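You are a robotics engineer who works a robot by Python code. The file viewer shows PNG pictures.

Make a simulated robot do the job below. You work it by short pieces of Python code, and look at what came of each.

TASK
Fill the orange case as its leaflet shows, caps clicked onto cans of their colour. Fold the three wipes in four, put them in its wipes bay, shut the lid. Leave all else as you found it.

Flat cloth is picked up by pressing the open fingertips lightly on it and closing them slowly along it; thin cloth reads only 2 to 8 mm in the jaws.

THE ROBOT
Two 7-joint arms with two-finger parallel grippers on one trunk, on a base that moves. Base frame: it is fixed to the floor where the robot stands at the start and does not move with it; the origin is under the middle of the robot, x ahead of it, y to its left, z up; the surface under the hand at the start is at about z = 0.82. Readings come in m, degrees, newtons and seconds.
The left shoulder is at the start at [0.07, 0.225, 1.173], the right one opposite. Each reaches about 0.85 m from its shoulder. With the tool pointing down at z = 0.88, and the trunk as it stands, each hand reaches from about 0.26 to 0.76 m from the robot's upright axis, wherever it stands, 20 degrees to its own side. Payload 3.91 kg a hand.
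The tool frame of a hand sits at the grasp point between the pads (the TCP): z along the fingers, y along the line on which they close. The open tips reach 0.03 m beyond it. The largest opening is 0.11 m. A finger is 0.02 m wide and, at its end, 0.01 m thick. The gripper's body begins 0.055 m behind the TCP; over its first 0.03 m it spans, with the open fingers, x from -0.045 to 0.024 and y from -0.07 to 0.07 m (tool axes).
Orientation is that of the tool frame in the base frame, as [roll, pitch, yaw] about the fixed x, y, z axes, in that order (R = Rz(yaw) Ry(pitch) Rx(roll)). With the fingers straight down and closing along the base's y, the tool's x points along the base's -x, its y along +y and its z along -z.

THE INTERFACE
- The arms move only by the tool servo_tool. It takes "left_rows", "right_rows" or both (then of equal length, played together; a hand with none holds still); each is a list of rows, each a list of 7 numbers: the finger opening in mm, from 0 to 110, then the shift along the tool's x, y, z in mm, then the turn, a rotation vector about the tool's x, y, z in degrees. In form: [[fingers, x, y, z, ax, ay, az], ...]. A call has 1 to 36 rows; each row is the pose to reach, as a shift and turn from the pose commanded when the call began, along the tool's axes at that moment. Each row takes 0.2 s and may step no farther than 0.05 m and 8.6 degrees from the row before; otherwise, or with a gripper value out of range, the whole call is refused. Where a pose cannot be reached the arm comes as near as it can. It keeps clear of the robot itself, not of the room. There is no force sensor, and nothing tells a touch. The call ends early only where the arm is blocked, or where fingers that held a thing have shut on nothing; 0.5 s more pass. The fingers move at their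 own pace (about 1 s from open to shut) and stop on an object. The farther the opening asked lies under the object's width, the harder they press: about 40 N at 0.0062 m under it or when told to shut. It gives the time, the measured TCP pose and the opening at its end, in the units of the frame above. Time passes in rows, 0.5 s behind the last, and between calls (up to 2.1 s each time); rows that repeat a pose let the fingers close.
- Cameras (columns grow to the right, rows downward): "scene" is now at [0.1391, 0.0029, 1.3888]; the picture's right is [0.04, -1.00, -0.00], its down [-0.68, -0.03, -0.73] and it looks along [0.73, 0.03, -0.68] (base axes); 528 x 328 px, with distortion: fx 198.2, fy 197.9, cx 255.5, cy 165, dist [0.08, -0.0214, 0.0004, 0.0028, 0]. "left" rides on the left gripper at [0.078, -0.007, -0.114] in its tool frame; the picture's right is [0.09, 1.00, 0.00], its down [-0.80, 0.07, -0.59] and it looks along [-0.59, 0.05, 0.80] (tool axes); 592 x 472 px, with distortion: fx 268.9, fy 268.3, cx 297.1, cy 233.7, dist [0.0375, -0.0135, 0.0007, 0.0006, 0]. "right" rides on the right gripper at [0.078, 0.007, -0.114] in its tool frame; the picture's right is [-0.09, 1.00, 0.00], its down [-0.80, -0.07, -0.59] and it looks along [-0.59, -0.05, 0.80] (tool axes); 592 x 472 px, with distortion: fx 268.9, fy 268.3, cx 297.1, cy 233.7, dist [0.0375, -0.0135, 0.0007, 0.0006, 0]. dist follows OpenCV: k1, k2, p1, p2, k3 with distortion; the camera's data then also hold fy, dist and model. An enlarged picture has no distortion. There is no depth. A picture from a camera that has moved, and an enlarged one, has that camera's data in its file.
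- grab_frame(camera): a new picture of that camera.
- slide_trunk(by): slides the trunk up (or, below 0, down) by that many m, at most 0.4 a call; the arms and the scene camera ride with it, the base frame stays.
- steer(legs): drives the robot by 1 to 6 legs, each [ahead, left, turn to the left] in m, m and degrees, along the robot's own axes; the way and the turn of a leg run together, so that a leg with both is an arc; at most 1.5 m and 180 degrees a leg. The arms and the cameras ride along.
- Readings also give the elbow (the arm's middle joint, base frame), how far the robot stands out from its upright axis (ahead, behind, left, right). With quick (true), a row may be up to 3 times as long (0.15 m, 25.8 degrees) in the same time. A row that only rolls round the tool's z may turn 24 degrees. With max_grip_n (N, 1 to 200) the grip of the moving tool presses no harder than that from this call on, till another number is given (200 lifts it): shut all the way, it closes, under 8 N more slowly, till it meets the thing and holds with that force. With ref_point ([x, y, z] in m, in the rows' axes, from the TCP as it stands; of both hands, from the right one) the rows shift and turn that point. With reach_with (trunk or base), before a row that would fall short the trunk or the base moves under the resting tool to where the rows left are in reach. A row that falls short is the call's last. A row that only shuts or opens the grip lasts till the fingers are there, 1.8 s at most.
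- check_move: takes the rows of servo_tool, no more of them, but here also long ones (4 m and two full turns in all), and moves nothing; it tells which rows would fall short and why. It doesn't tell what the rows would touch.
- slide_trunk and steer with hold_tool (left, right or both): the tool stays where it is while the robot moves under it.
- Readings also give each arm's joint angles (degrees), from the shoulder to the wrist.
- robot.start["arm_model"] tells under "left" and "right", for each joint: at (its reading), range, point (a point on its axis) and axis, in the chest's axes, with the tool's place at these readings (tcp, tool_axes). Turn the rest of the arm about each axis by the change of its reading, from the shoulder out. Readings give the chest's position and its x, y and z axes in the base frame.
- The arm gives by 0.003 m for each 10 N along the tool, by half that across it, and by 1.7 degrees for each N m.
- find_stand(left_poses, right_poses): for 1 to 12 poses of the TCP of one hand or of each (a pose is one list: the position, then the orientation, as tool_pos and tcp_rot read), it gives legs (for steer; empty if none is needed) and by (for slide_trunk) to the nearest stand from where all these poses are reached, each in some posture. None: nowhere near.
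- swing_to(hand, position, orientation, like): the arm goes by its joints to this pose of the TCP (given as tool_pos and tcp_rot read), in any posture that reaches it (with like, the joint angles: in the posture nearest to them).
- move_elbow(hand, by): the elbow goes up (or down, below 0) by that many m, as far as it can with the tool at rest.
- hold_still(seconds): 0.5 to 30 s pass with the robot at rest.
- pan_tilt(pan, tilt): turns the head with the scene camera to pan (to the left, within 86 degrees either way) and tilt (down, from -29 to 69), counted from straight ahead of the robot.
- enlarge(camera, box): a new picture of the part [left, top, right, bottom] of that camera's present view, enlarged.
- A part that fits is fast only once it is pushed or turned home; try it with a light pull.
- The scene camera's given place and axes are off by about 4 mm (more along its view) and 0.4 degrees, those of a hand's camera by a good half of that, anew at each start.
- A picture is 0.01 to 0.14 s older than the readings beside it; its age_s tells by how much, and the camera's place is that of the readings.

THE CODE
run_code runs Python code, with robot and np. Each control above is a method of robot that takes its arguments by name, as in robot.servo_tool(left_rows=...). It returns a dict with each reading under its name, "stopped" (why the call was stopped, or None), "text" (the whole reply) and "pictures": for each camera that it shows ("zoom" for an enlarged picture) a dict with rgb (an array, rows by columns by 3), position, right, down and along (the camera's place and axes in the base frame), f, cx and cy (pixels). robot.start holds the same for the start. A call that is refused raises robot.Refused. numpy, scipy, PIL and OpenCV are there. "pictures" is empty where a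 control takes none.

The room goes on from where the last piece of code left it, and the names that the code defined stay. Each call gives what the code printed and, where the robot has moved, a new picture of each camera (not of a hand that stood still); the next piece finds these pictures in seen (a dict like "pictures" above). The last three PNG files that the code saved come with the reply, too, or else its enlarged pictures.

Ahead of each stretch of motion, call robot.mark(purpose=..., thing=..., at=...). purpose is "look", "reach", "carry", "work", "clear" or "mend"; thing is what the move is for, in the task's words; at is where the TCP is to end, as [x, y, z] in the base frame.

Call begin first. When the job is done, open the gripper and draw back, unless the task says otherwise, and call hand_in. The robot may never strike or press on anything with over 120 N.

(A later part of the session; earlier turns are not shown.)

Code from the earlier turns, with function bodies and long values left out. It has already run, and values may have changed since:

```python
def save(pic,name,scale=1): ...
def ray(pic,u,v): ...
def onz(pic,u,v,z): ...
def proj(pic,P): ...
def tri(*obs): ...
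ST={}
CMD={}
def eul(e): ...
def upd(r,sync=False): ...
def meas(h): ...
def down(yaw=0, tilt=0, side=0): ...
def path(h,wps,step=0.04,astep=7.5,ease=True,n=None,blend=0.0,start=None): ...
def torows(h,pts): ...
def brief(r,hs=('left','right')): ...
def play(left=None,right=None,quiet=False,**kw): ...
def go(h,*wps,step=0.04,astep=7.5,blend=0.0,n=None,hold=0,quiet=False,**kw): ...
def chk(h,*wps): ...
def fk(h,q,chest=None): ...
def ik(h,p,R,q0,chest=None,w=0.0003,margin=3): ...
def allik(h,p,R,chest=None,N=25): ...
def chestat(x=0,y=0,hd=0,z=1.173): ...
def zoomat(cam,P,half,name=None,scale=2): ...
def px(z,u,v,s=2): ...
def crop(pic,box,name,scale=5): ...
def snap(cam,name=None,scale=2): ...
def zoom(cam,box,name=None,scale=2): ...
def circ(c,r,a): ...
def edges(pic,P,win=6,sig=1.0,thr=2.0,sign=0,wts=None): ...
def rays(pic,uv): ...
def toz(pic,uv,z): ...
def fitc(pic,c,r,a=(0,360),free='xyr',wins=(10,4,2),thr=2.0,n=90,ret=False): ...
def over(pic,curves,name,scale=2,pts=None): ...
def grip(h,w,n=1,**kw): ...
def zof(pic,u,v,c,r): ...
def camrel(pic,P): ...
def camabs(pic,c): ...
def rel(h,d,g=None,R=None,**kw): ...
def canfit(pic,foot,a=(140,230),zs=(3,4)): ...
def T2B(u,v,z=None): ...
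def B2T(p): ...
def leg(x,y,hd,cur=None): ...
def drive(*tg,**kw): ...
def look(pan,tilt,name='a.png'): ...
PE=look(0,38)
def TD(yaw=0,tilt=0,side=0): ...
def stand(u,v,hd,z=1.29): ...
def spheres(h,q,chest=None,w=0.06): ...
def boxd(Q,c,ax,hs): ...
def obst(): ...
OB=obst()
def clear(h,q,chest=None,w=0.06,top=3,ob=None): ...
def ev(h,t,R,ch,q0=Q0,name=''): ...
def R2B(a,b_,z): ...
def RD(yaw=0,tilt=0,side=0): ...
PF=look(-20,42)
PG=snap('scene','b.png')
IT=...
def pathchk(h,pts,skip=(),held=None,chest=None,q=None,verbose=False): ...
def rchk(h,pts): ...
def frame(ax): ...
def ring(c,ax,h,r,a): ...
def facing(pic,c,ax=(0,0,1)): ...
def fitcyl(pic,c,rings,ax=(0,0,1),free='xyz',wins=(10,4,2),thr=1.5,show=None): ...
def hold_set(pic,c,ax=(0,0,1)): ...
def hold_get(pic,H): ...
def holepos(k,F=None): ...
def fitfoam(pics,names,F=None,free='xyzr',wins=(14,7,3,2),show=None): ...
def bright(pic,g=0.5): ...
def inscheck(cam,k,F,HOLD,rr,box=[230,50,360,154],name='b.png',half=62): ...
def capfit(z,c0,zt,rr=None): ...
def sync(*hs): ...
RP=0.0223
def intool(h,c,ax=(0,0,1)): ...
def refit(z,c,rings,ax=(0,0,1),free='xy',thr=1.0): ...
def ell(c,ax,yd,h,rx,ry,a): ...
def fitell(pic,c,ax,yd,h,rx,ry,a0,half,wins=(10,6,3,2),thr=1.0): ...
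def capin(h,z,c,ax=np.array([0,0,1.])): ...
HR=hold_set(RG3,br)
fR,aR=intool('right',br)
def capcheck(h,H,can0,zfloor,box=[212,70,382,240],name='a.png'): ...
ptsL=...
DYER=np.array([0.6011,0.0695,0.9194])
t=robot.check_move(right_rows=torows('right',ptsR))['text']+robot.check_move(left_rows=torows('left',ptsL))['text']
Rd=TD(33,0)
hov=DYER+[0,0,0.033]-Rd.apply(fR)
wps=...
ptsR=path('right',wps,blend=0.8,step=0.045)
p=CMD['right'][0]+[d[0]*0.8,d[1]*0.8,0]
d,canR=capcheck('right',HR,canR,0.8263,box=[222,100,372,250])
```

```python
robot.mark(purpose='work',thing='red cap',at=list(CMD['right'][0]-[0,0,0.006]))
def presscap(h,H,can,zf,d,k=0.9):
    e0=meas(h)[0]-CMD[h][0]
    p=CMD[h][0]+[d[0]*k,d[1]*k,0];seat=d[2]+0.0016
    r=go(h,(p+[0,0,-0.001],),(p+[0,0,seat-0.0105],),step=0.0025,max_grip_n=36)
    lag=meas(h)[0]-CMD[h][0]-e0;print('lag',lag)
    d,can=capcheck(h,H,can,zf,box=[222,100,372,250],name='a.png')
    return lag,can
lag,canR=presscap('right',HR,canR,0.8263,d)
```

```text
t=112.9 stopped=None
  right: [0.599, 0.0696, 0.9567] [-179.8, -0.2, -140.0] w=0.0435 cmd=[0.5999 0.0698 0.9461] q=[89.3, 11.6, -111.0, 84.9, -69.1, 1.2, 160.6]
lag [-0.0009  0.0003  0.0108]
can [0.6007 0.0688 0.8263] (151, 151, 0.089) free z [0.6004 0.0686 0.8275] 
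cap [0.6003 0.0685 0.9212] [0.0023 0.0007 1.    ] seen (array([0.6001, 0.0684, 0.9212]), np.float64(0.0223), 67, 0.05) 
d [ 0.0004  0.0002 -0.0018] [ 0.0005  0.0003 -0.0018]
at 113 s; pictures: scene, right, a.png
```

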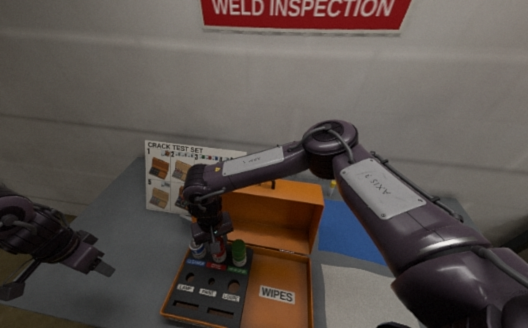

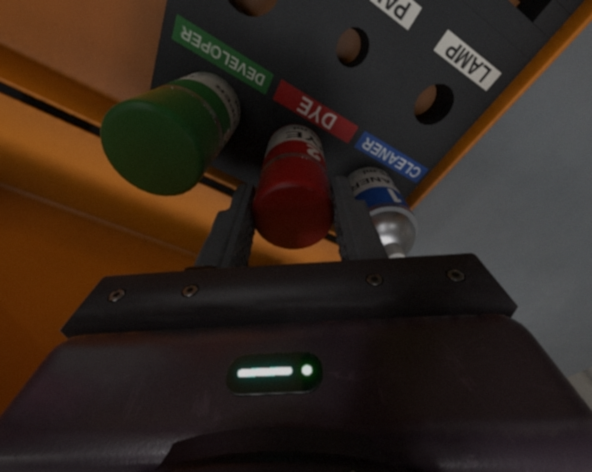

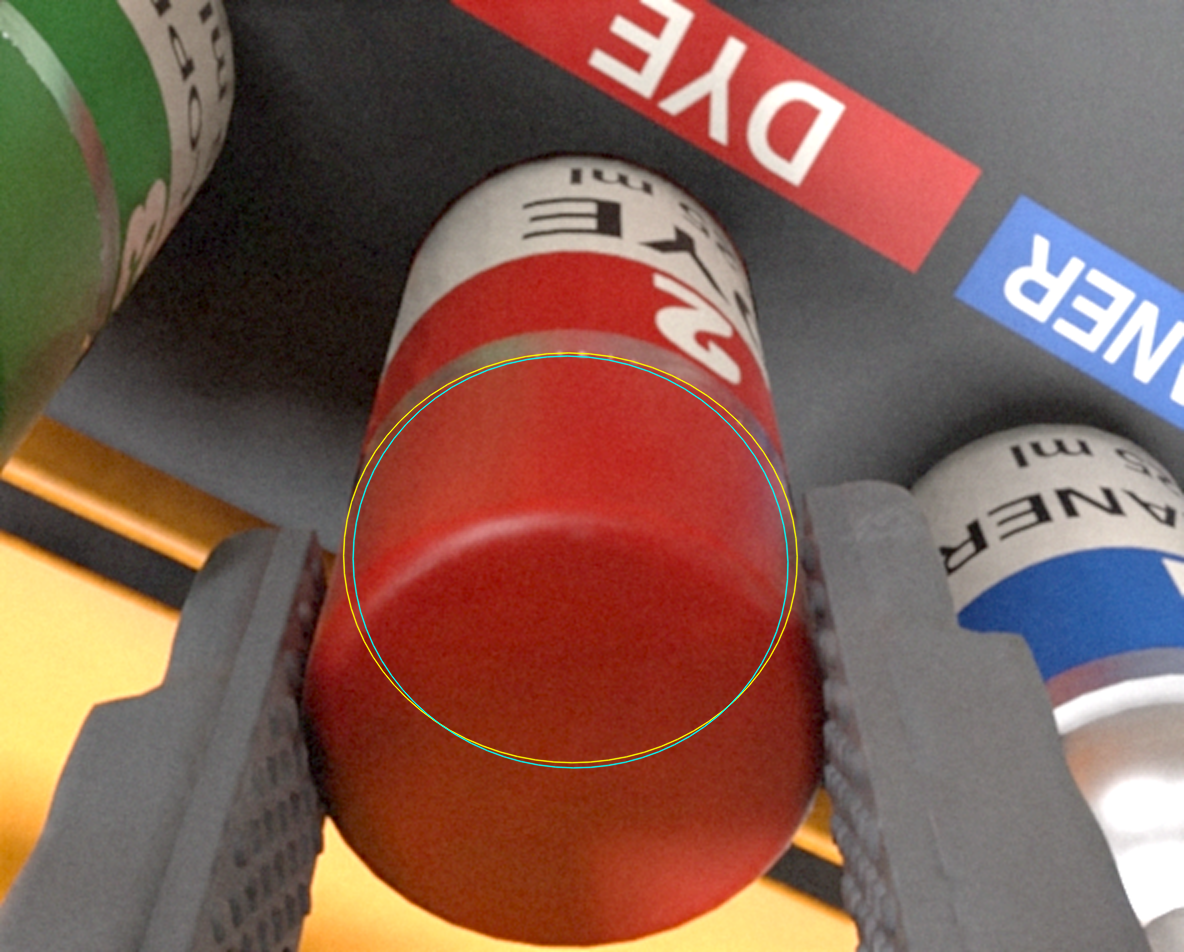

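```python
r=rel('right',[0,0,lag[2]+0.006],step=0.006,max_grip_n=25)
d,_=capcheck('right',HR,canR,0.8263+0.006,box=[222,100,372,250])
for st in [(0.189,-0.2217,30,1.333),(0.21,-0.2,45,1.333),(0.21,-0.12,45,1.333),(0.21,-0.2,55,1.333),(0.21,-0.2,45,1.28),(0.21,-0.2,45,1.39)]:
    print(st);ch=stand(*st)
    ev('right',(0.942,-0.166,0.856),TD(60,0),ch,name='bcap')
    ev('right',(0.942,-0.166,0.856),TD(75,15),ch,name='bcap15')
    ev('right',(0.942,-0.166,0.856),TD(90,25),ch,name='bcap25')
    ev('right',(1.006,-0.036,0.91),TD(60,20),ch,name='lamp')
    ev('right',(1.006,-0.036,0.91),TD(60,35),ch,name='lamp35')
    ev('right',(1.006,-0.036,0.91),TD(75,35),ch,name='lamp35b')
```

```text
t=114.2 stopped=None
  right: [0.599, 0.0693, 0.9626] [179.8, -0.1, -140.0] w=0.0435 cmd=[0.5999 0.0698 0.9629] q=[91.1, 12.4, -111.5, 87.4, -68.5, 2.0, 162.1]
can [0.6011 0.0687 0.8323] (155, 155, 0.118) free z [0.6008 0.0685 0.8337] 
cap [0.601  0.0685 0.9266] [ 0.0056 -0.0052  1.    ] seen (array([0.6008, 0.0684, 0.9266]), np.float64(0.0223), 68, 0.04) 
d [ 0.0002  0.0001 -0.0012] [ 0.0004  0.0002 -0.0012]
(0.189, -0.2217, 30, 1.333)
bcap     [  71.    9. -144.   11.  -40.   43.   96.] short 0.022 6.8 [(0.007, 'lidtop', 'fore'), (0.009, 'handle', 'fore')]
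bcap15   [  68.   13. -144.    8.  -21.   49.   90.] short 0.005 1.2 [(-0.003, 'lidtop', 'fore'), (-0.001, 'lidback', 'fore')]
bcap25   [  65.   17. -144.    7.   -1.   55.   88.] short 0.007 1.6 [(-0.017, 'lidtop', 'fore'), (-0.015, 'lidback', 'fore')]
lamp     [  73.    5. -144.    8.  -18.   38.  114.] short 0.043 9.1 [(-0.026, 'leafback', 'body'), (0.003, 'handle', 'fore')]
lamp35   [  69.    8. -144.    7.   -2.   34.  121.] short 0.028 4.5 [(-0.021, 'leafback', 'body'), (0.006, 'handle', 'fore')]
lamp35b  [  70.   10. -141.    7.   -0.   40.  108.] short 0.039 7.2 [(-0.009, 'leafback', 'finger'), (0.013, 'lidtop', 'fore')]
(0.21, -0.2, 45, 1.333)
bcap     [  82.   38. -144.   42.  -38.   34.   99.] OK  [(0.053, 'handle', 'fore'), (0.053, 'wall', 'body')]
bcap15   [  85.   50. -144.   55.  -20.   27.   88.] OK  [(0.05, 'lidtop', 'fore'), (0.051, 'lidback', 'fore')]
bcap25   [  81.   52. -143.   51.   -6.   37.   77.] OK  [(0.042, 'lidtop', 'fore'), (0.043, 'lidback', 'fore')]
lamp     [  80.   29. -144.   27.  -19.   38.  113.] OK  [(0.001, 'leafback', 'body'), (0.003, 'wall', 'body')]
lamp35   [  80.   42. -132.   44.   -9.   22.  106.] OK  [(-0.004, 'leafback', 'body'), (0.013, 'wall', 'body')]
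lamp35b  [  75.   39. -131.   31.   -6.   38.   95.] OK  [(0.003, 'wall', 'body'), (0.006, 'leafback', 'body')]
(0.21, -0.12, 45, 1.333)
bcap     [  84.   49. -144.   50.  -37.   30.   93.] OK  [(0.053, 'wall', 'body'), (0.056, 'leaf', 'j5')]
bcap15   [  86.   59. -144.   59.  -20.   28.   80.] OK  [(0.051, 'lidtop', 'fore'), (0.052, 'lidback', 'fore')]
bcap25   [  80.   61. -144.   53.   -5.   39.   71.] OK  [(0.041, 'lidtop', 'fore'), (0.043, 'lidback', 'fore')]
lamp     [  86.   43. -141.   43.  -22.   31.  103.] OK  [(0.001, 'leafback', 'body'), (0.003, 'wall', 'body')]
lamp35   [  83.   54. -134.   53.   -7.   21.  101.] OK  [(-0.004, 'leafback', 'body'), (0.013, 'wall', 'body')]
lamp35b  [  78.   51. -132.   43.   -4.   36.   90.] OK  [(0.003, 'wall', 'body'), (0.006, 'leafback', 'body')]
(0.21, -0.2, 55, 1.333)
bcap     [  85.   55. -144.   53.  -37.   28.   98.] OK  [(0.053, 'wall', 'body'), (0.058, 'leafback', 'body')]
bcap15   [  87.   67. -144.   63.  -21.   24.   84.] OK  [(0.056, 'lidback', 'j5'), (0.056, 'lidtop', 'j5')]
bcap25   [  82.   68. -144.   59.   -6.   34.   74.] OK  [(0.05, 'lidtop', 'fore'), (0.051, 'lidback', 'fore')]
lamp     [  86.   49. -140.   44.  -23.   29.  107.] OK  [(0.001, 'leafback', 'body'), (0.003, 'wall', 'body')]
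lamp35   [  84.   60. -135.   56.   -7.   17.  105.] OK  [(-0.004, 'leafback', 'body'), (0.013, 'wall', 'body')]
lamp35b  [  79.   57. -133.   46.   -4.   32.   94.] OK  [(0.003, 'wall', 'body'), (0.006, 'leafback', 'body')]
(0.21, -0.2, 45, 1.28)
bcap     [  92.   42. -144.   51.  -45.   31.   96.] OK  [(0.053, 'wall', 'body'), (0.056, 'lidtop', 'fore')]
bcap15   [  96.   55. -144.   63.  -29.   26.   83.] OK  [(0.05, 'lidtop', 'fore'), (0.052, 'lidback', 'fore')]
bcap25   [  93.   58. -144.   61.  -17.   35.   71.] OK  [(0.042, 'lidtop', 'fore'), (0.043, 'lidback', 'fore')]
lamp     [  90.   34. -143.   38.  -27.   35.  108.] OK  [(0.001, 'leafback', 'body'), (0.003, 'wall', 'body')]
lamp35   [  90.   47. -134.   54.  -15.   20.  104.] OK  [(-0.004, 'leafback', 'body'), (0.013, 'wall', 'body')]
lamp35b  [  87.   44. -135.   44.  -11.   35.   94.] OK  [(0.003, 'wall', 'body'), (0.006, 'leafback', 'body')]
(0.21, -0.2, 45, 1.39)
bcap     [  67.   29. -144.   22.  -31.   42.  103.] OK  [(0.032, 'handle', 'fore'), (0.04, 'lidtop', 'fore')]
bcap15   [  72.   43. -142.   42.  -12.   31.   93.] OK  [(0.045, 'lidback', 'fore'), (0.045, 'lidtop', 'fore')]
bcap25   [  64.   45. -136.   34.    0.   41.   80.] OK  [(0.034, 'lidtop', 'fore'), (0.035, 'lidback', 'fore')]
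lamp     [  65.   22. -144.    7.  -10.   43.  119.] short 0.008 1.6 [(-0.007, 'leafback', 'body'), (0.011, 'wall', 'body')]
lamp35   [  67.   33. -128.   25.   -4.   27.  108.] OK  [(-0.004, 'leafback', 'body'), (0.013, 'wall', 'body')]
lamp35b  [  60.   27. -126.    7.   -0.   44.   98.] short 0.007 1.4 [(-0.0, 'leafback', 'body'), (0.011, 'wall', 'body')]
at 114 s; pictures: scene, right, a.png
```

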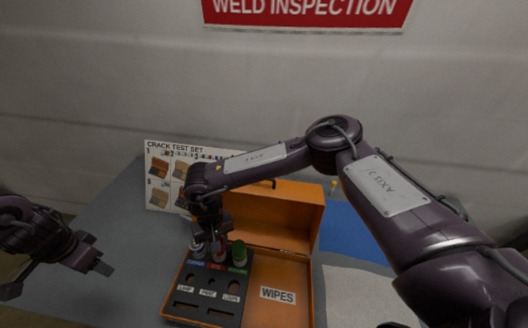

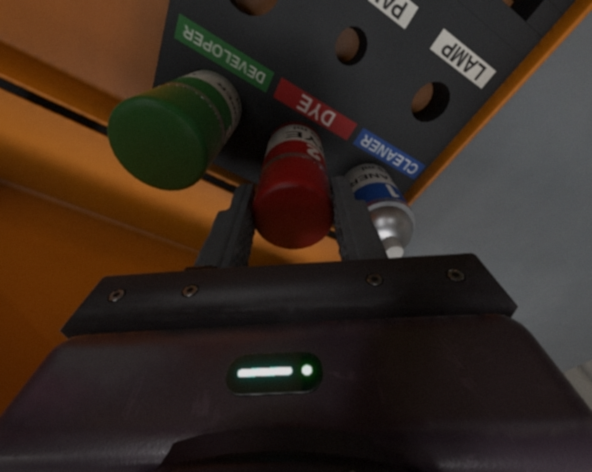

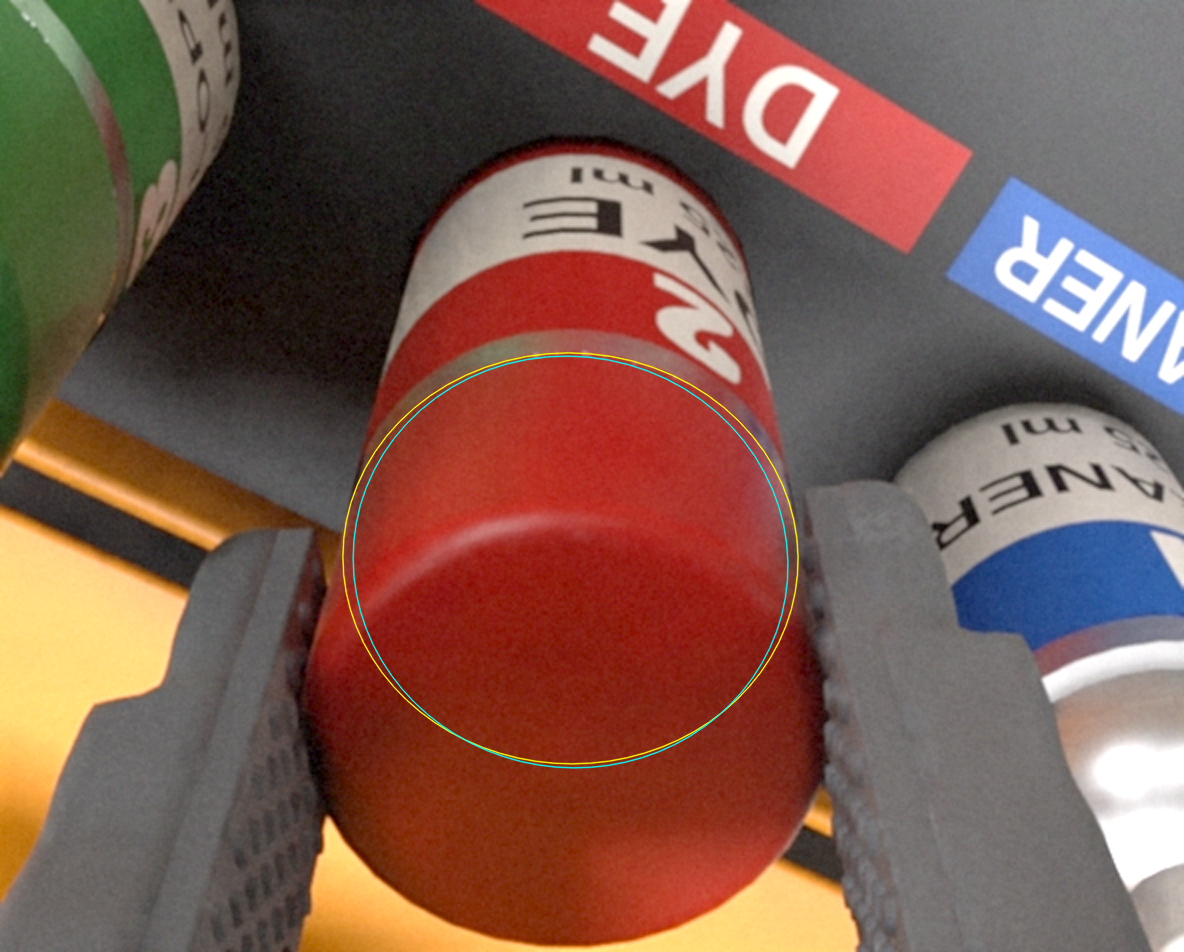

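```python
r=rel('right',[0,0,-0.0065],n=2,quiet=True)
robot.mark(purpose='clear',thing='red cap',at=list(T2B(0.55,-0.05,1.01)))
r=grip('right',56,quiet=True)
IT['redcan']=(0.606,-0.002,0.023,0.952)
print('sign',B2T(tri(px(PE,576,58),px(PG,801,57),px(PF,774,46))[0]),tri(px(PE,576,58),px(PG,801,57),px(PF,774,46))[1],B2T(tri(px(PE,295,46),px(PG,406,47),px(PF,416,42))[0]))
OB['leafback']=(np.array([0.915,0.172,0.93]),[[0.982,0,0.187],[0,1,0],[-0.187,0,0.982]],np.array([0.004,0.135,0.11]))
p,R=CMD['right']
wps=[(p+[0,0,0.025],None,58),(T2B(0.585,-0.012,1.005),None,58),(T2B(0.54,-0.1,1.012),TD(40,0),62),(T2B(0.555,-0.27,0.99),TD(42,0),66),(T2B(0.595,-0.41,0.975),TD(42,0),70),(T2B(0.72,-0.46,0.975),TD(42,0),72),(T2B(0.905,-0.43,0.99),TD(45,5),72)]
ptsR=path('right',wps,blend=0.6,step=0.045)
q=pathchk('right',ptsR);rchk('right',ptsR)
def drivechk(h,q,st0,st1,w=0.07,n=8):
    worst=[]
    for t in np.linspace(0,1,n):
        st=np.array(st0)*(1-t)+np.array(st1)*t;ch=stand(*st);worst+=clear(h,q,ch,w,top=2)
    P,R,_=fk(h,q,ch);print(sorted(worst)[:4],'ends',B2T(P))
st0=(0.189,-0.2217,30.1,1.333);st1=(0.205,-0.21,48,1.333)
drivechk('right',q,st0,st1);drivechk('left',ST['left_joint angles'],st0,st1)
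ch=stand(*st1)
ev('right',(0.942,-0.166,0.856),TD(65,5),ch,name='bcap');ev('right',(0.942,-0.166,0.856),TD(65,10),ch,name='bcap')
```

```text
sign [ 1.0654 -0.4498  1.4452] [1.5, 2.1, 0.8] [1.0661 0.1263 1.4481]
n 19 short 0.0 q_end [  96.   64. -119.   62.  -65.   15.   76.] [(0.002, 'redcan', 'finger', 0), (0.007, 'greencan', 'finger', 0), (0.018, 'bluecan', 'finger', 0), (0.025, 'lidtop', 'body', 0), (0.049, 'lidR', 'body', 8)]
every row is in reach
[(0.052, 'wall', 'body'), (0.054, 'wall', 'body'), (0.059, 'wall', 'body'), (0.064, 'wall', 'body')] ends [ 0.9468 -0.1957  0.9913]
[(0.217, 'lidL', 'body'), (0.219, 'lidtop', 'body'), (0.239, 'lidL', 'body'), (0.24, 'lidtop', 'body')] ends [0.3159 0.3345 1.0227]
bcap     [  84.   46. -144.   49.  -32.   30.   97.] OK  [(0.056, 'wall', 'body'), (0.057, 'lidback', 'fore')]
bcap     [  86.   50. -144.   54.  -26.   26.   97.] OK  [(0.052, 'lidback', 'j5'), (0.052, 'lidtop', 'j5')]
at 116 s; pictures: scene, right
```

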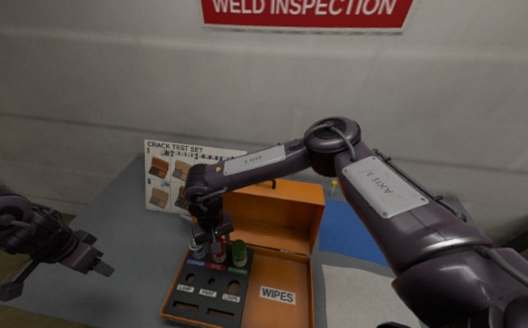

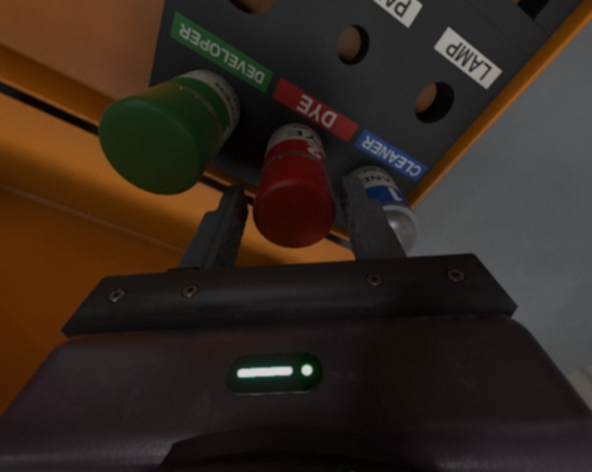

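```python
OB['wall']=(np.array([1.57,0,1.0]),np.eye(3),np.array([0.5,3,2]))
robot.mark(purpose='reach',thing='blue cap',at=list(T2B(0.942,-0.166,0.856)))
r=play(right=ptsR)
r=drive((0.205,-0.21,48));brief(r)
print(B2T(meas('right')[0]),r['right_elbow'])
RE1=snap('right');RE1z=zoom('right',[150,40,450,280],'a.png')
```

```text
t=120.9 stopped=None
  right: [0.9506, -0.3195, 0.9881] [-179.9, 4.8, -128.2] w=0.0713 cmd=[ 0.9495 -0.3198  0.99  ] q=[95.0, 64.4, -116.5, 62.5, -66.2, 13.0, 75.8]
legs [[0.0202, -0.0011, 17.9]] took 1.9 at [ 0.2075 -0.2054] 47.9 stopped None
t=122.8 stopped=None
  left: [0.2796, 0.3784, 1.0189] [180.0, 4.9, -164.9] w=0.0699 cmd=[0.2796 0.3784 1.0189] q=[98.9, 57.5, -111.2, 101.4, -70.6, 1.5, 93.5]
  right: [0.9679, -0.0717, 0.9877] [-180.0, 4.8, -110.1] w=0.0713 cmd=[ 0.9679 -0.0717  0.9877] q=[94.9, 64.2, -116.5, 62.2, -66.2, 13.3, 75.7]
[ 0.9526 -0.1858  0.9877] [0.754, -0.284, 1.338]
at 123 s; pictures: scene, right, left, a.png
```

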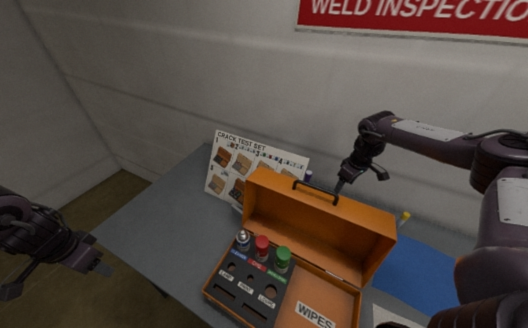

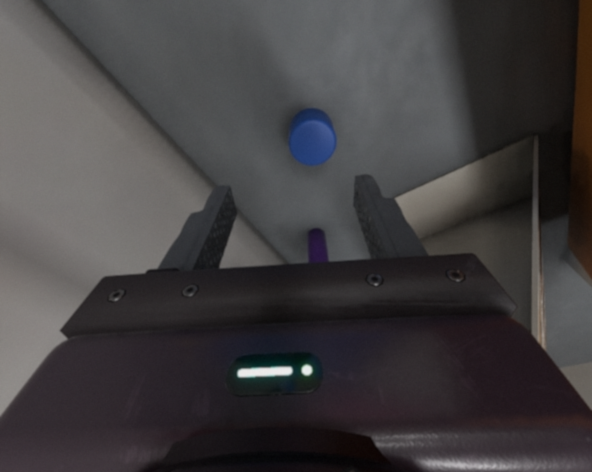

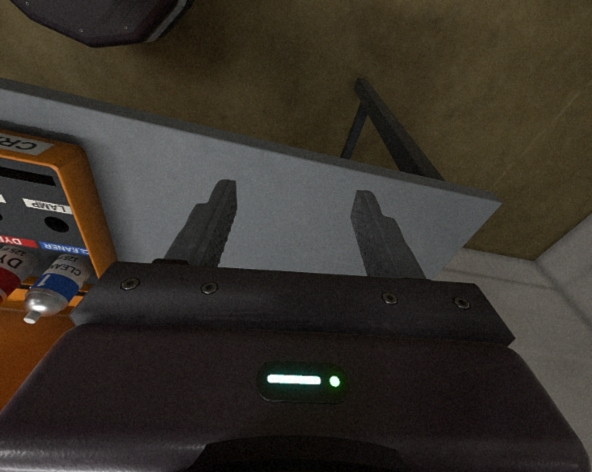

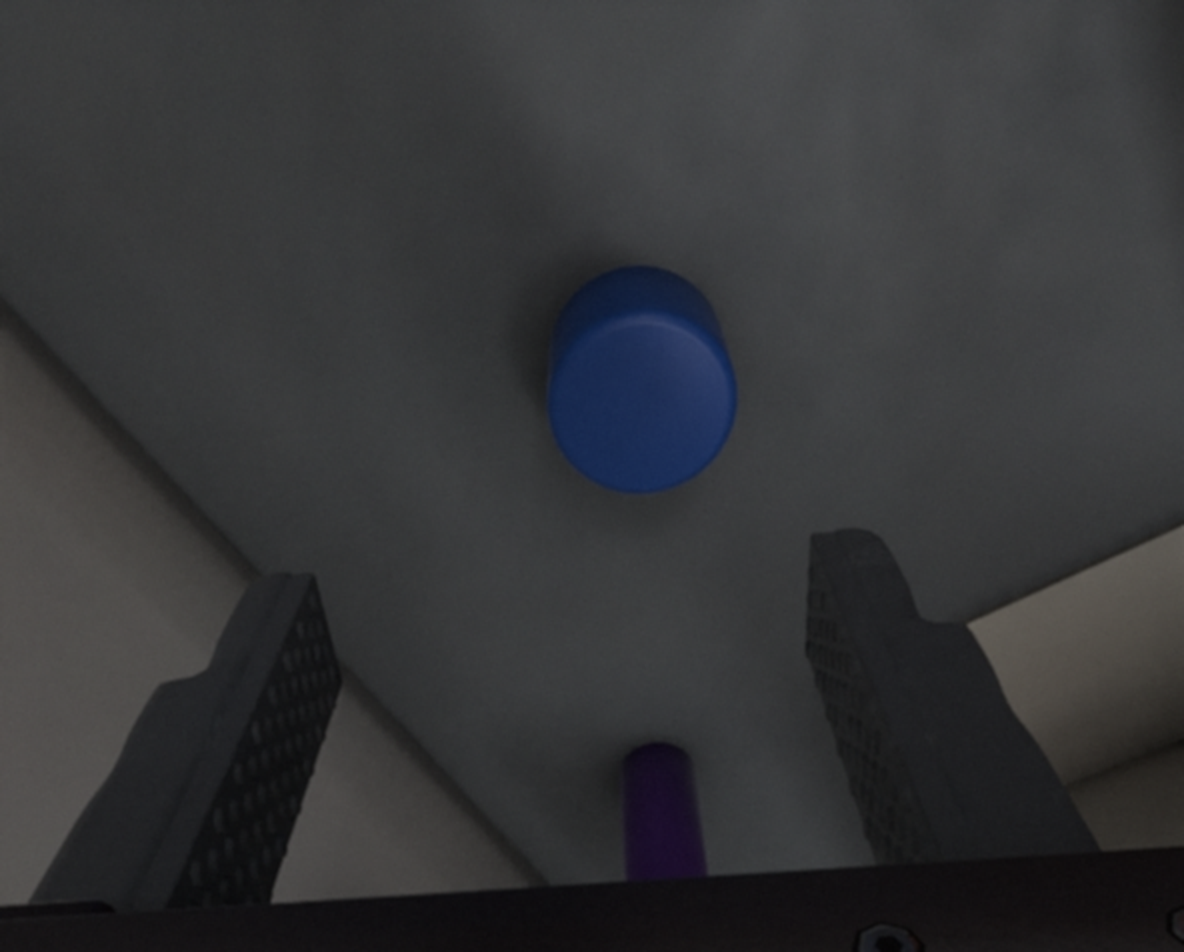

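```python
b0=onz(*px(RE1z,643,402),0.854);RE1y=zoomat('right',b0,45);cb,_=capfit(RE1y,b0,0.822,rr=RP)
print('wall/table edge',B2T(onz(*px(RE1z,0,300),0.822)),B2T(onz(*px(RE1z,545,880),0.822)),'lamp near foot',B2T(onz(*px(RE1z,657,744),0.822)))
print('leaf base',B2T(onz(RE1,537,136,0.822)),B2T(onz(RE1,394,198,0.822)),'strut',B2T(onz(RE1,530,198,0.825)),B2T(onz(RE1,419,238,0.825)))
Rr=TD(65,5)
tr=np.array([*cb[:2],0.8395])-Rr.apply([0,-0.002,0.0175]);print(B2T(tr))
pts=path('right',[(tr+Rr.apply([0,0,-0.06]),Rr,68),(tr,Rr,62)],step=0.035)
pathchk('right',pts,skip=('bluecap',));t=robot.check_move(right_rows=torows('right',pts))['text'];print(t)
if 'every row' in t:
    r=play(right=pts);print(r['right_elbow'])
    r=grip('right',30,max_grip_n=10)
    RG4=zoom('right',[222,110,372,260],'b.png')
    br,tr_=capin('right',RG4,cb)
```

```text
(array([ 0.9602, -0.0506,  0.822 ]), 0.0225, 90, 0.04) (array([ 0.9599, -0.0515,  0.854 ]), np.float64(0.02189), 90, 0.03) [ 0.9475 -0.1639  0.822 ]
wall/table edge [ 1.0724 -0.2593  0.822 ] [ 1.0738 -0.0134  0.822 ] lamp near foot [ 1.0058 -0.0492  0.822 ]
leaf base [ 0.7562 -0.0369  0.822 ] [ 0.9024 -0.0406  0.822 ] strut [0.7672 0.0428 0.825 ] [0.8952 0.0382 0.825 ]
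[ 0.945  -0.1645  0.8569]
n 5 short 0.0 q_end [  75.   50. -117.   46.  -48.   19.   79.] [(0.043, 'wall', 'body', 0), (0.064, 'lidtop', 'fore', 4), (0.065, 'lidback', 'fore', 4), (0.075, 'handle', 'fore', 4), (0.079, 'leaf', 'body', 2)]
every row is in reach
t=124.9 stopped=None
  right: [0.9575, -0.0517, 0.8575] [179.9, 4.9, -108.4] w=0.0623 cmd=[ 0.9578 -0.0514  0.8569] q=[74.2, 51.9, -114.6, 47.3, -49.8, 17.4, 77.5]
[0.748, -0.228, 1.272]
t=126.8 stopped=None
  right: [0.9573, -0.0518, 0.8579] [179.9, 4.9, -108.4] w=0.0432 cmd=[ 0.9578 -0.0514  0.8569] q=[74.2, 52.0, -114.4, 47.3, -49.9, 17.4, 77.4]
right bottom (array([ 0.9592, -0.0515,  0.822 ]), np.float64(0.0215), 70, 0.04) top (array([ 0.9589, -0.0522,  0.822 ]), np.float64(0.0209), 70, 0.01)
at 127 s; pictures: scene, right, b.png
```

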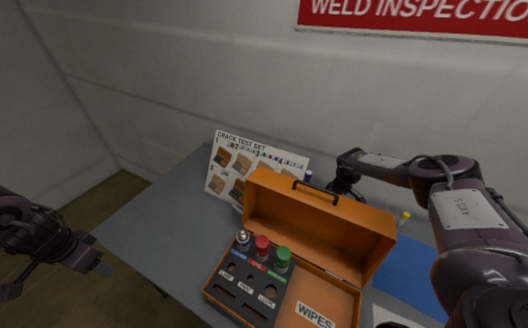

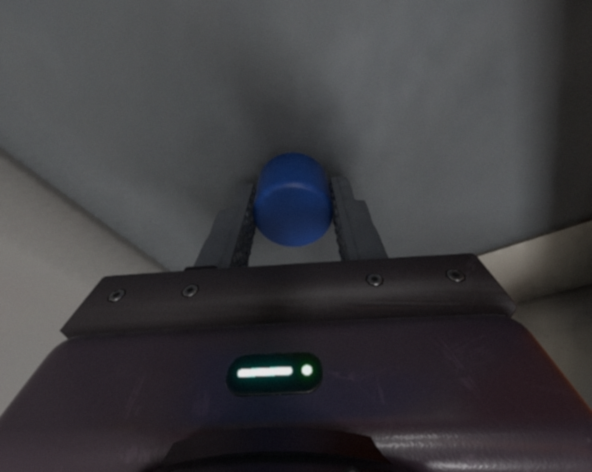

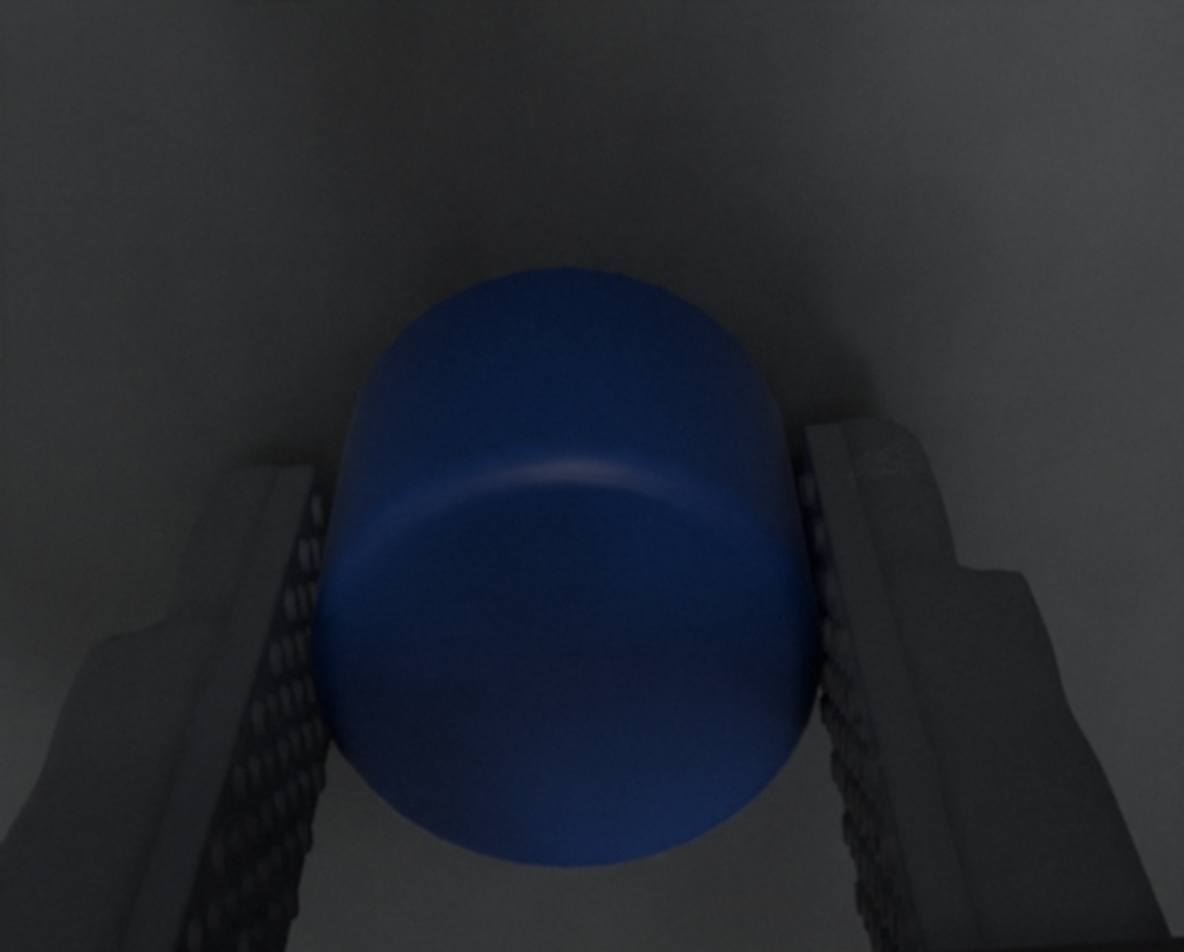

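```python
HR=hold_set(RG4,br);fR,aR=intool('right',br);del IT['bluecap']
CLR=np.array([0.5927,0.1405,0.9194]);Rd=TD(38,5);hov=CLR+[0,0,0.033]-Rd.apply(fR)
robot.mark(purpose='carry',thing='blue cap',at=list(hov-[0,0,0.033]))
r=go('right',(T2B(0.94,-0.19,0.98),TD(63,5)))
st1=(0.2075,-0.2054,47.9,1.333)
drivechk('right',ST['right_joint angles'],st1,st0)
r=drive((0.19,-0.22,30));print(B2T(meas('right')[0]))
wps=[(T2B(0.72,-0.46,0.975),TD(42,0)),(T2B(0.595,-0.41,0.975),TD(42,0)),(T2B(0.555,-0.27,0.99),TD(42,0)),(T2B(0.53,-0.09,1.008),TD(40,5)),(T2B(0.555,0.055,1.005),Rd),(hov+[0,0,0.008],Rd),(hov,Rd)]
ptsR=path('right',wps,blend=0.8,step=0.045)
q=pathchk('right',ptsR,held=[(fR+aR*0.016,0.024)]);rchk('right',ptsR)
```

```text
t=128.2 stopped=None
  right: [0.9552, -0.0777, 0.9808] [180.0, 5.2, -110.2] w=0.0426 cmd=[ 0.9559 -0.0774  0.98  ] q=[93.1, 67.5, -113.7, 67.1, -65.8, 10.2, 76.9]
[(0.055, 'lidback', 'body'), (0.056, 'lidR', 'body'), (0.057, 'lidback', 'body'), (0.058, 'lidR', 'body')] ends [ 0.883  -0.4351  0.9835]
legs [[-0.0229, -0.0003, -17.9]] took 1.5 at [ 0.1899 -0.2226] 30.2 stopped None
[ 0.8931 -0.4262  0.9804]
n 20 short 0.0 q_end [  86.    2. -101.   72.  -76.   -4.  152.] [(-0.002, 'bluecan', 'held', 19), (0.022, 'lidtop', 'body', 19), (0.025, 'redcan', 'held', 16), (0.036, 'greencan', 'finger', 15), (0.048, 'lidR', 'body', 9)]
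every row is in reach
at 130 s; pictures: scene, right, left
```

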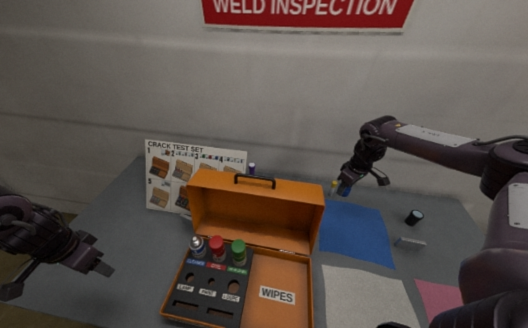

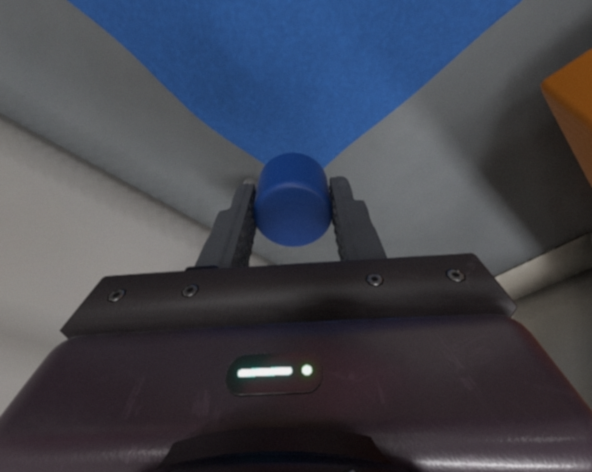

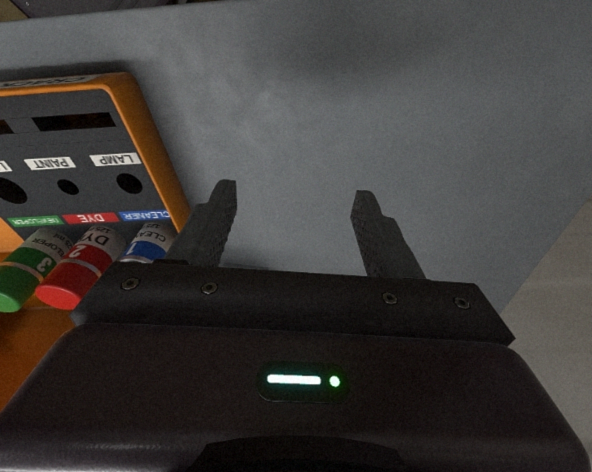

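```python
r=play(right=ptsR)
d,canB=capcheck('right',HR,CLR,0.8263,name='b.png')
if np.hypot(*d[:2])<0.005:
    lagxy=meas('right')[0]-CMD['right'][0]
    p=CMD['right'][0]+[d[0]+0.5*lagxy[0],d[1]+0.5*lagxy[1],0]
    r=go('right',(p+[0,0,-0.006],),(p+[0,0,d[2]+0.008],),step=0.008)
    d,canB=capcheck('right',HR,canB,0.8263,box=[222,100,372,250])
```

```text
t=135.4 stopped=None
  right: [0.5911, 0.1401, 0.9881] [180.0, 5.0, -135.4] w=0.0444 cmd=[0.5907 0.1411 0.9883] q=[91.3, 1.9, -108.6, 75.0, -70.2, 1.2, 156.6]
can [0.5923 0.1404 0.8263] (172, 172, 0.066) free z [0.5922 0.1404 0.8266] 
cap [0.5929 0.1394 0.9524] [-0.0022 -0.0004  1.    ] seen (array([0.593 , 0.1394, 0.9524]), np.float64(0.0224), 67, 0.05) 
d [-0.0006  0.001  -0.033 ] [-0.0007  0.001  -0.033 ]
t=136.9 stopped=None
  right: [0.5907, 0.1407, 0.9629] [180.0, 5.0, -135.4] w=0.0444 cmd=[0.5902 0.1416 0.9633] q=[88.5, 0.9, -110.0, 72.5, -68.2, -0.3, 155.4]
can [0.5923 0.1406 0.8263] (168, 168, 0.08) free z [0.5924 0.1407 0.8261] 
cap [0.5925 0.14   0.9271] [-0.0022  0.0008  1.    ] seen (array([0.5924, 0.14  , 0.9271]), np.float64(0.0223), 69, 0.03) 
d [-0.0002  0.0006 -0.0077] [-0.0001  0.0006 -0.0077]
at 137 s; pictures: scene, right, b.png, a.png
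```

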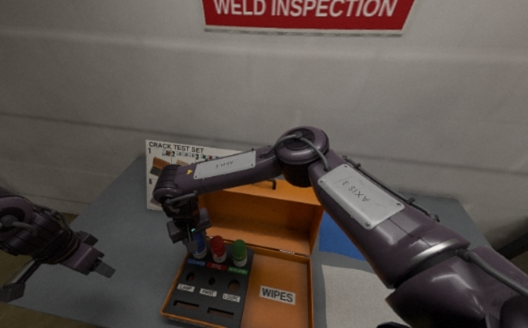

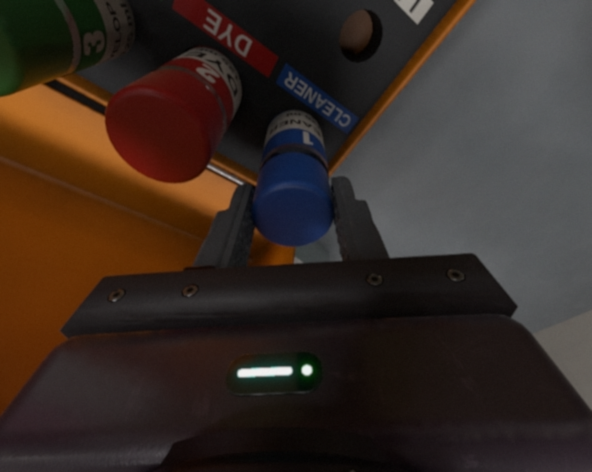

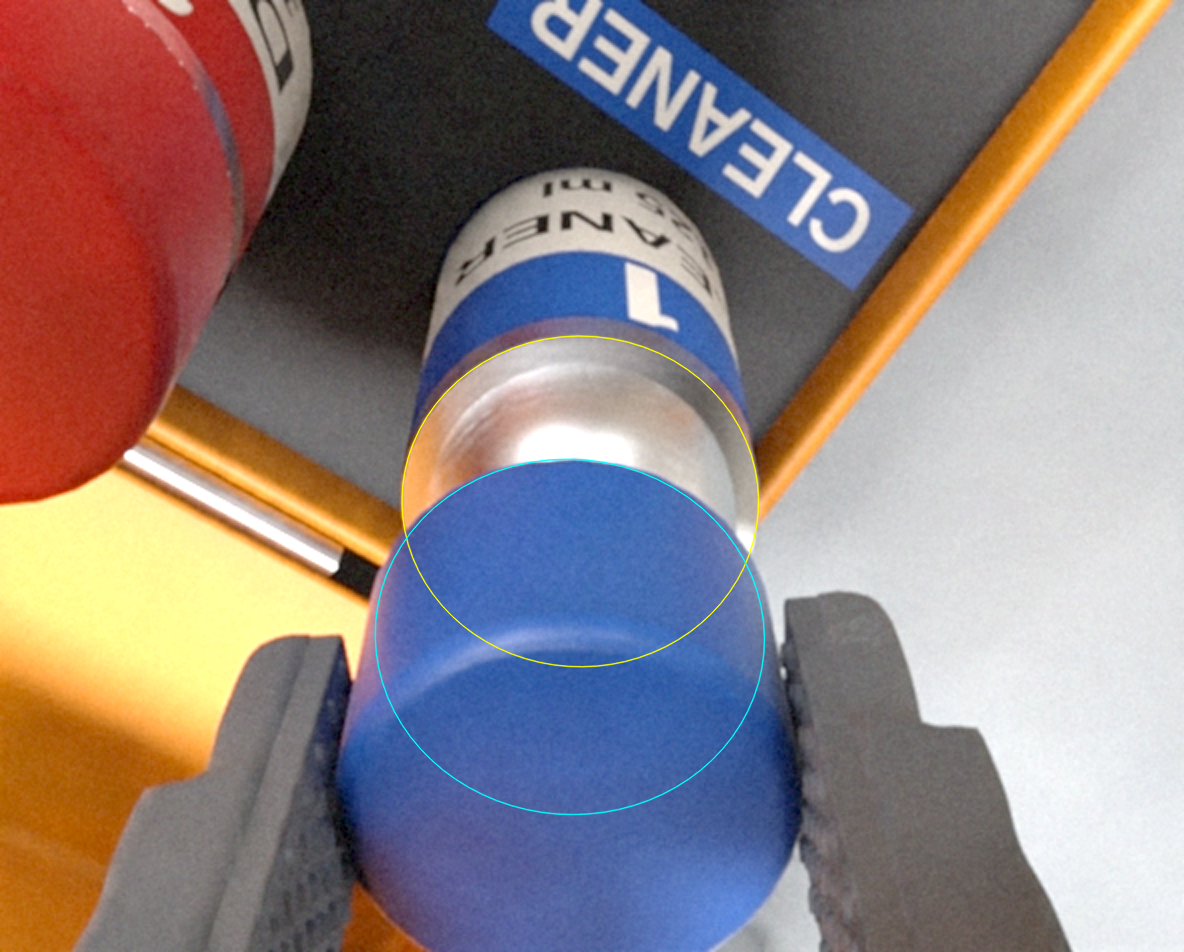

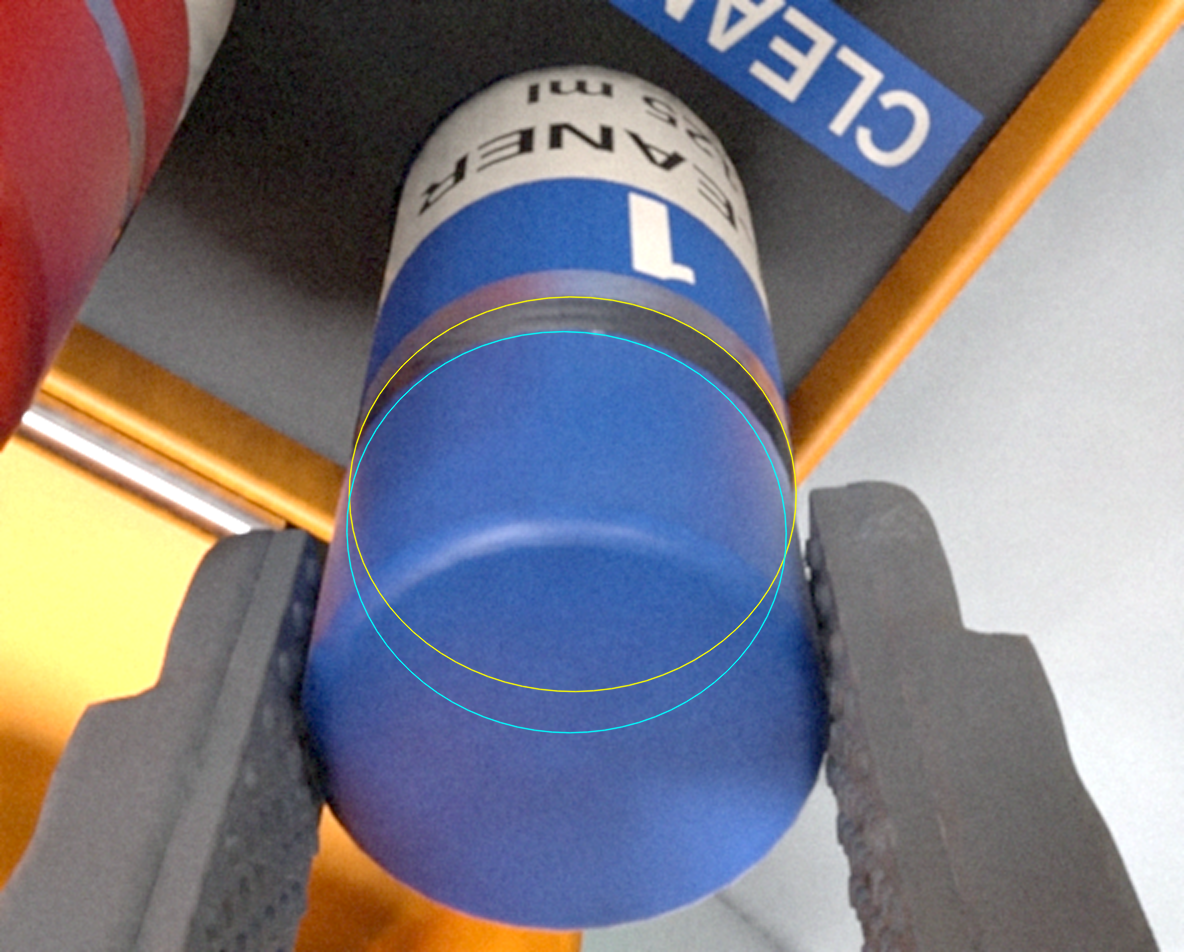

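```python
robot.mark(purpose='work',thing='blue cap',at=list(CMD['right'][0]-[0,0,0.006]))
lag,canB=presscap('right',HR,canB,0.8263,d)
r=rel('right',[0,0,lag[2]+0.006],step=0.006,max_grip_n=25)
d,_=capcheck('right',HR,canB,0.8263+0.006,box=[222,100,372,250],name='b.png')
```

```text
t=138.6 stopped=None
  right: [0.5899, 0.141, 0.9571] [180.0, 5.0, -135.4] w=0.0439 cmd=[0.5901 0.1422 0.9467] q=[87.5, 0.2, -110.3, 70.7, -67.7, -0.3, 154.4]
lag [-0.0007 -0.0003  0.0108]
can [0.5923 0.1409 0.8263] (170, 170, 0.064) free z [0.5922 0.1408 0.8266] 
cap [0.5916 0.1404 0.9212] [-0.0018  0.0002  1.    ] seen (array([0.5916, 0.1404, 0.9212]), np.float64(0.0222), 70, 0.04) 
d [ 0.0006  0.0004 -0.0018] [ 0.0007  0.0005 -0.0018]
t=139.8 stopped=None
  right: [0.5901, 0.1411, 0.9632] [-179.9, 4.9, -135.4] w=0.0439 cmd=[0.5901 0.1422 0.9635] q=[88.2, 0.9, -109.5, 72.3, -68.7, -0.6, 155.1]
can [0.5925 0.1408 0.8323] (165, 165, 0.086) free z [0.5923 0.1406 0.8332] 
cap [0.5918 0.1403 0.9274] [-0.0022  0.0018  1.    ] seen (array([0.5917, 0.1402, 0.9274]), np.float64(0.0222), 69, 0.04) 
d [ 0.0007  0.0005 -0.002 ] [ 0.0007  0.0005 -0.002 ]
at 140 s; pictures: scene, a.png, b.png
```

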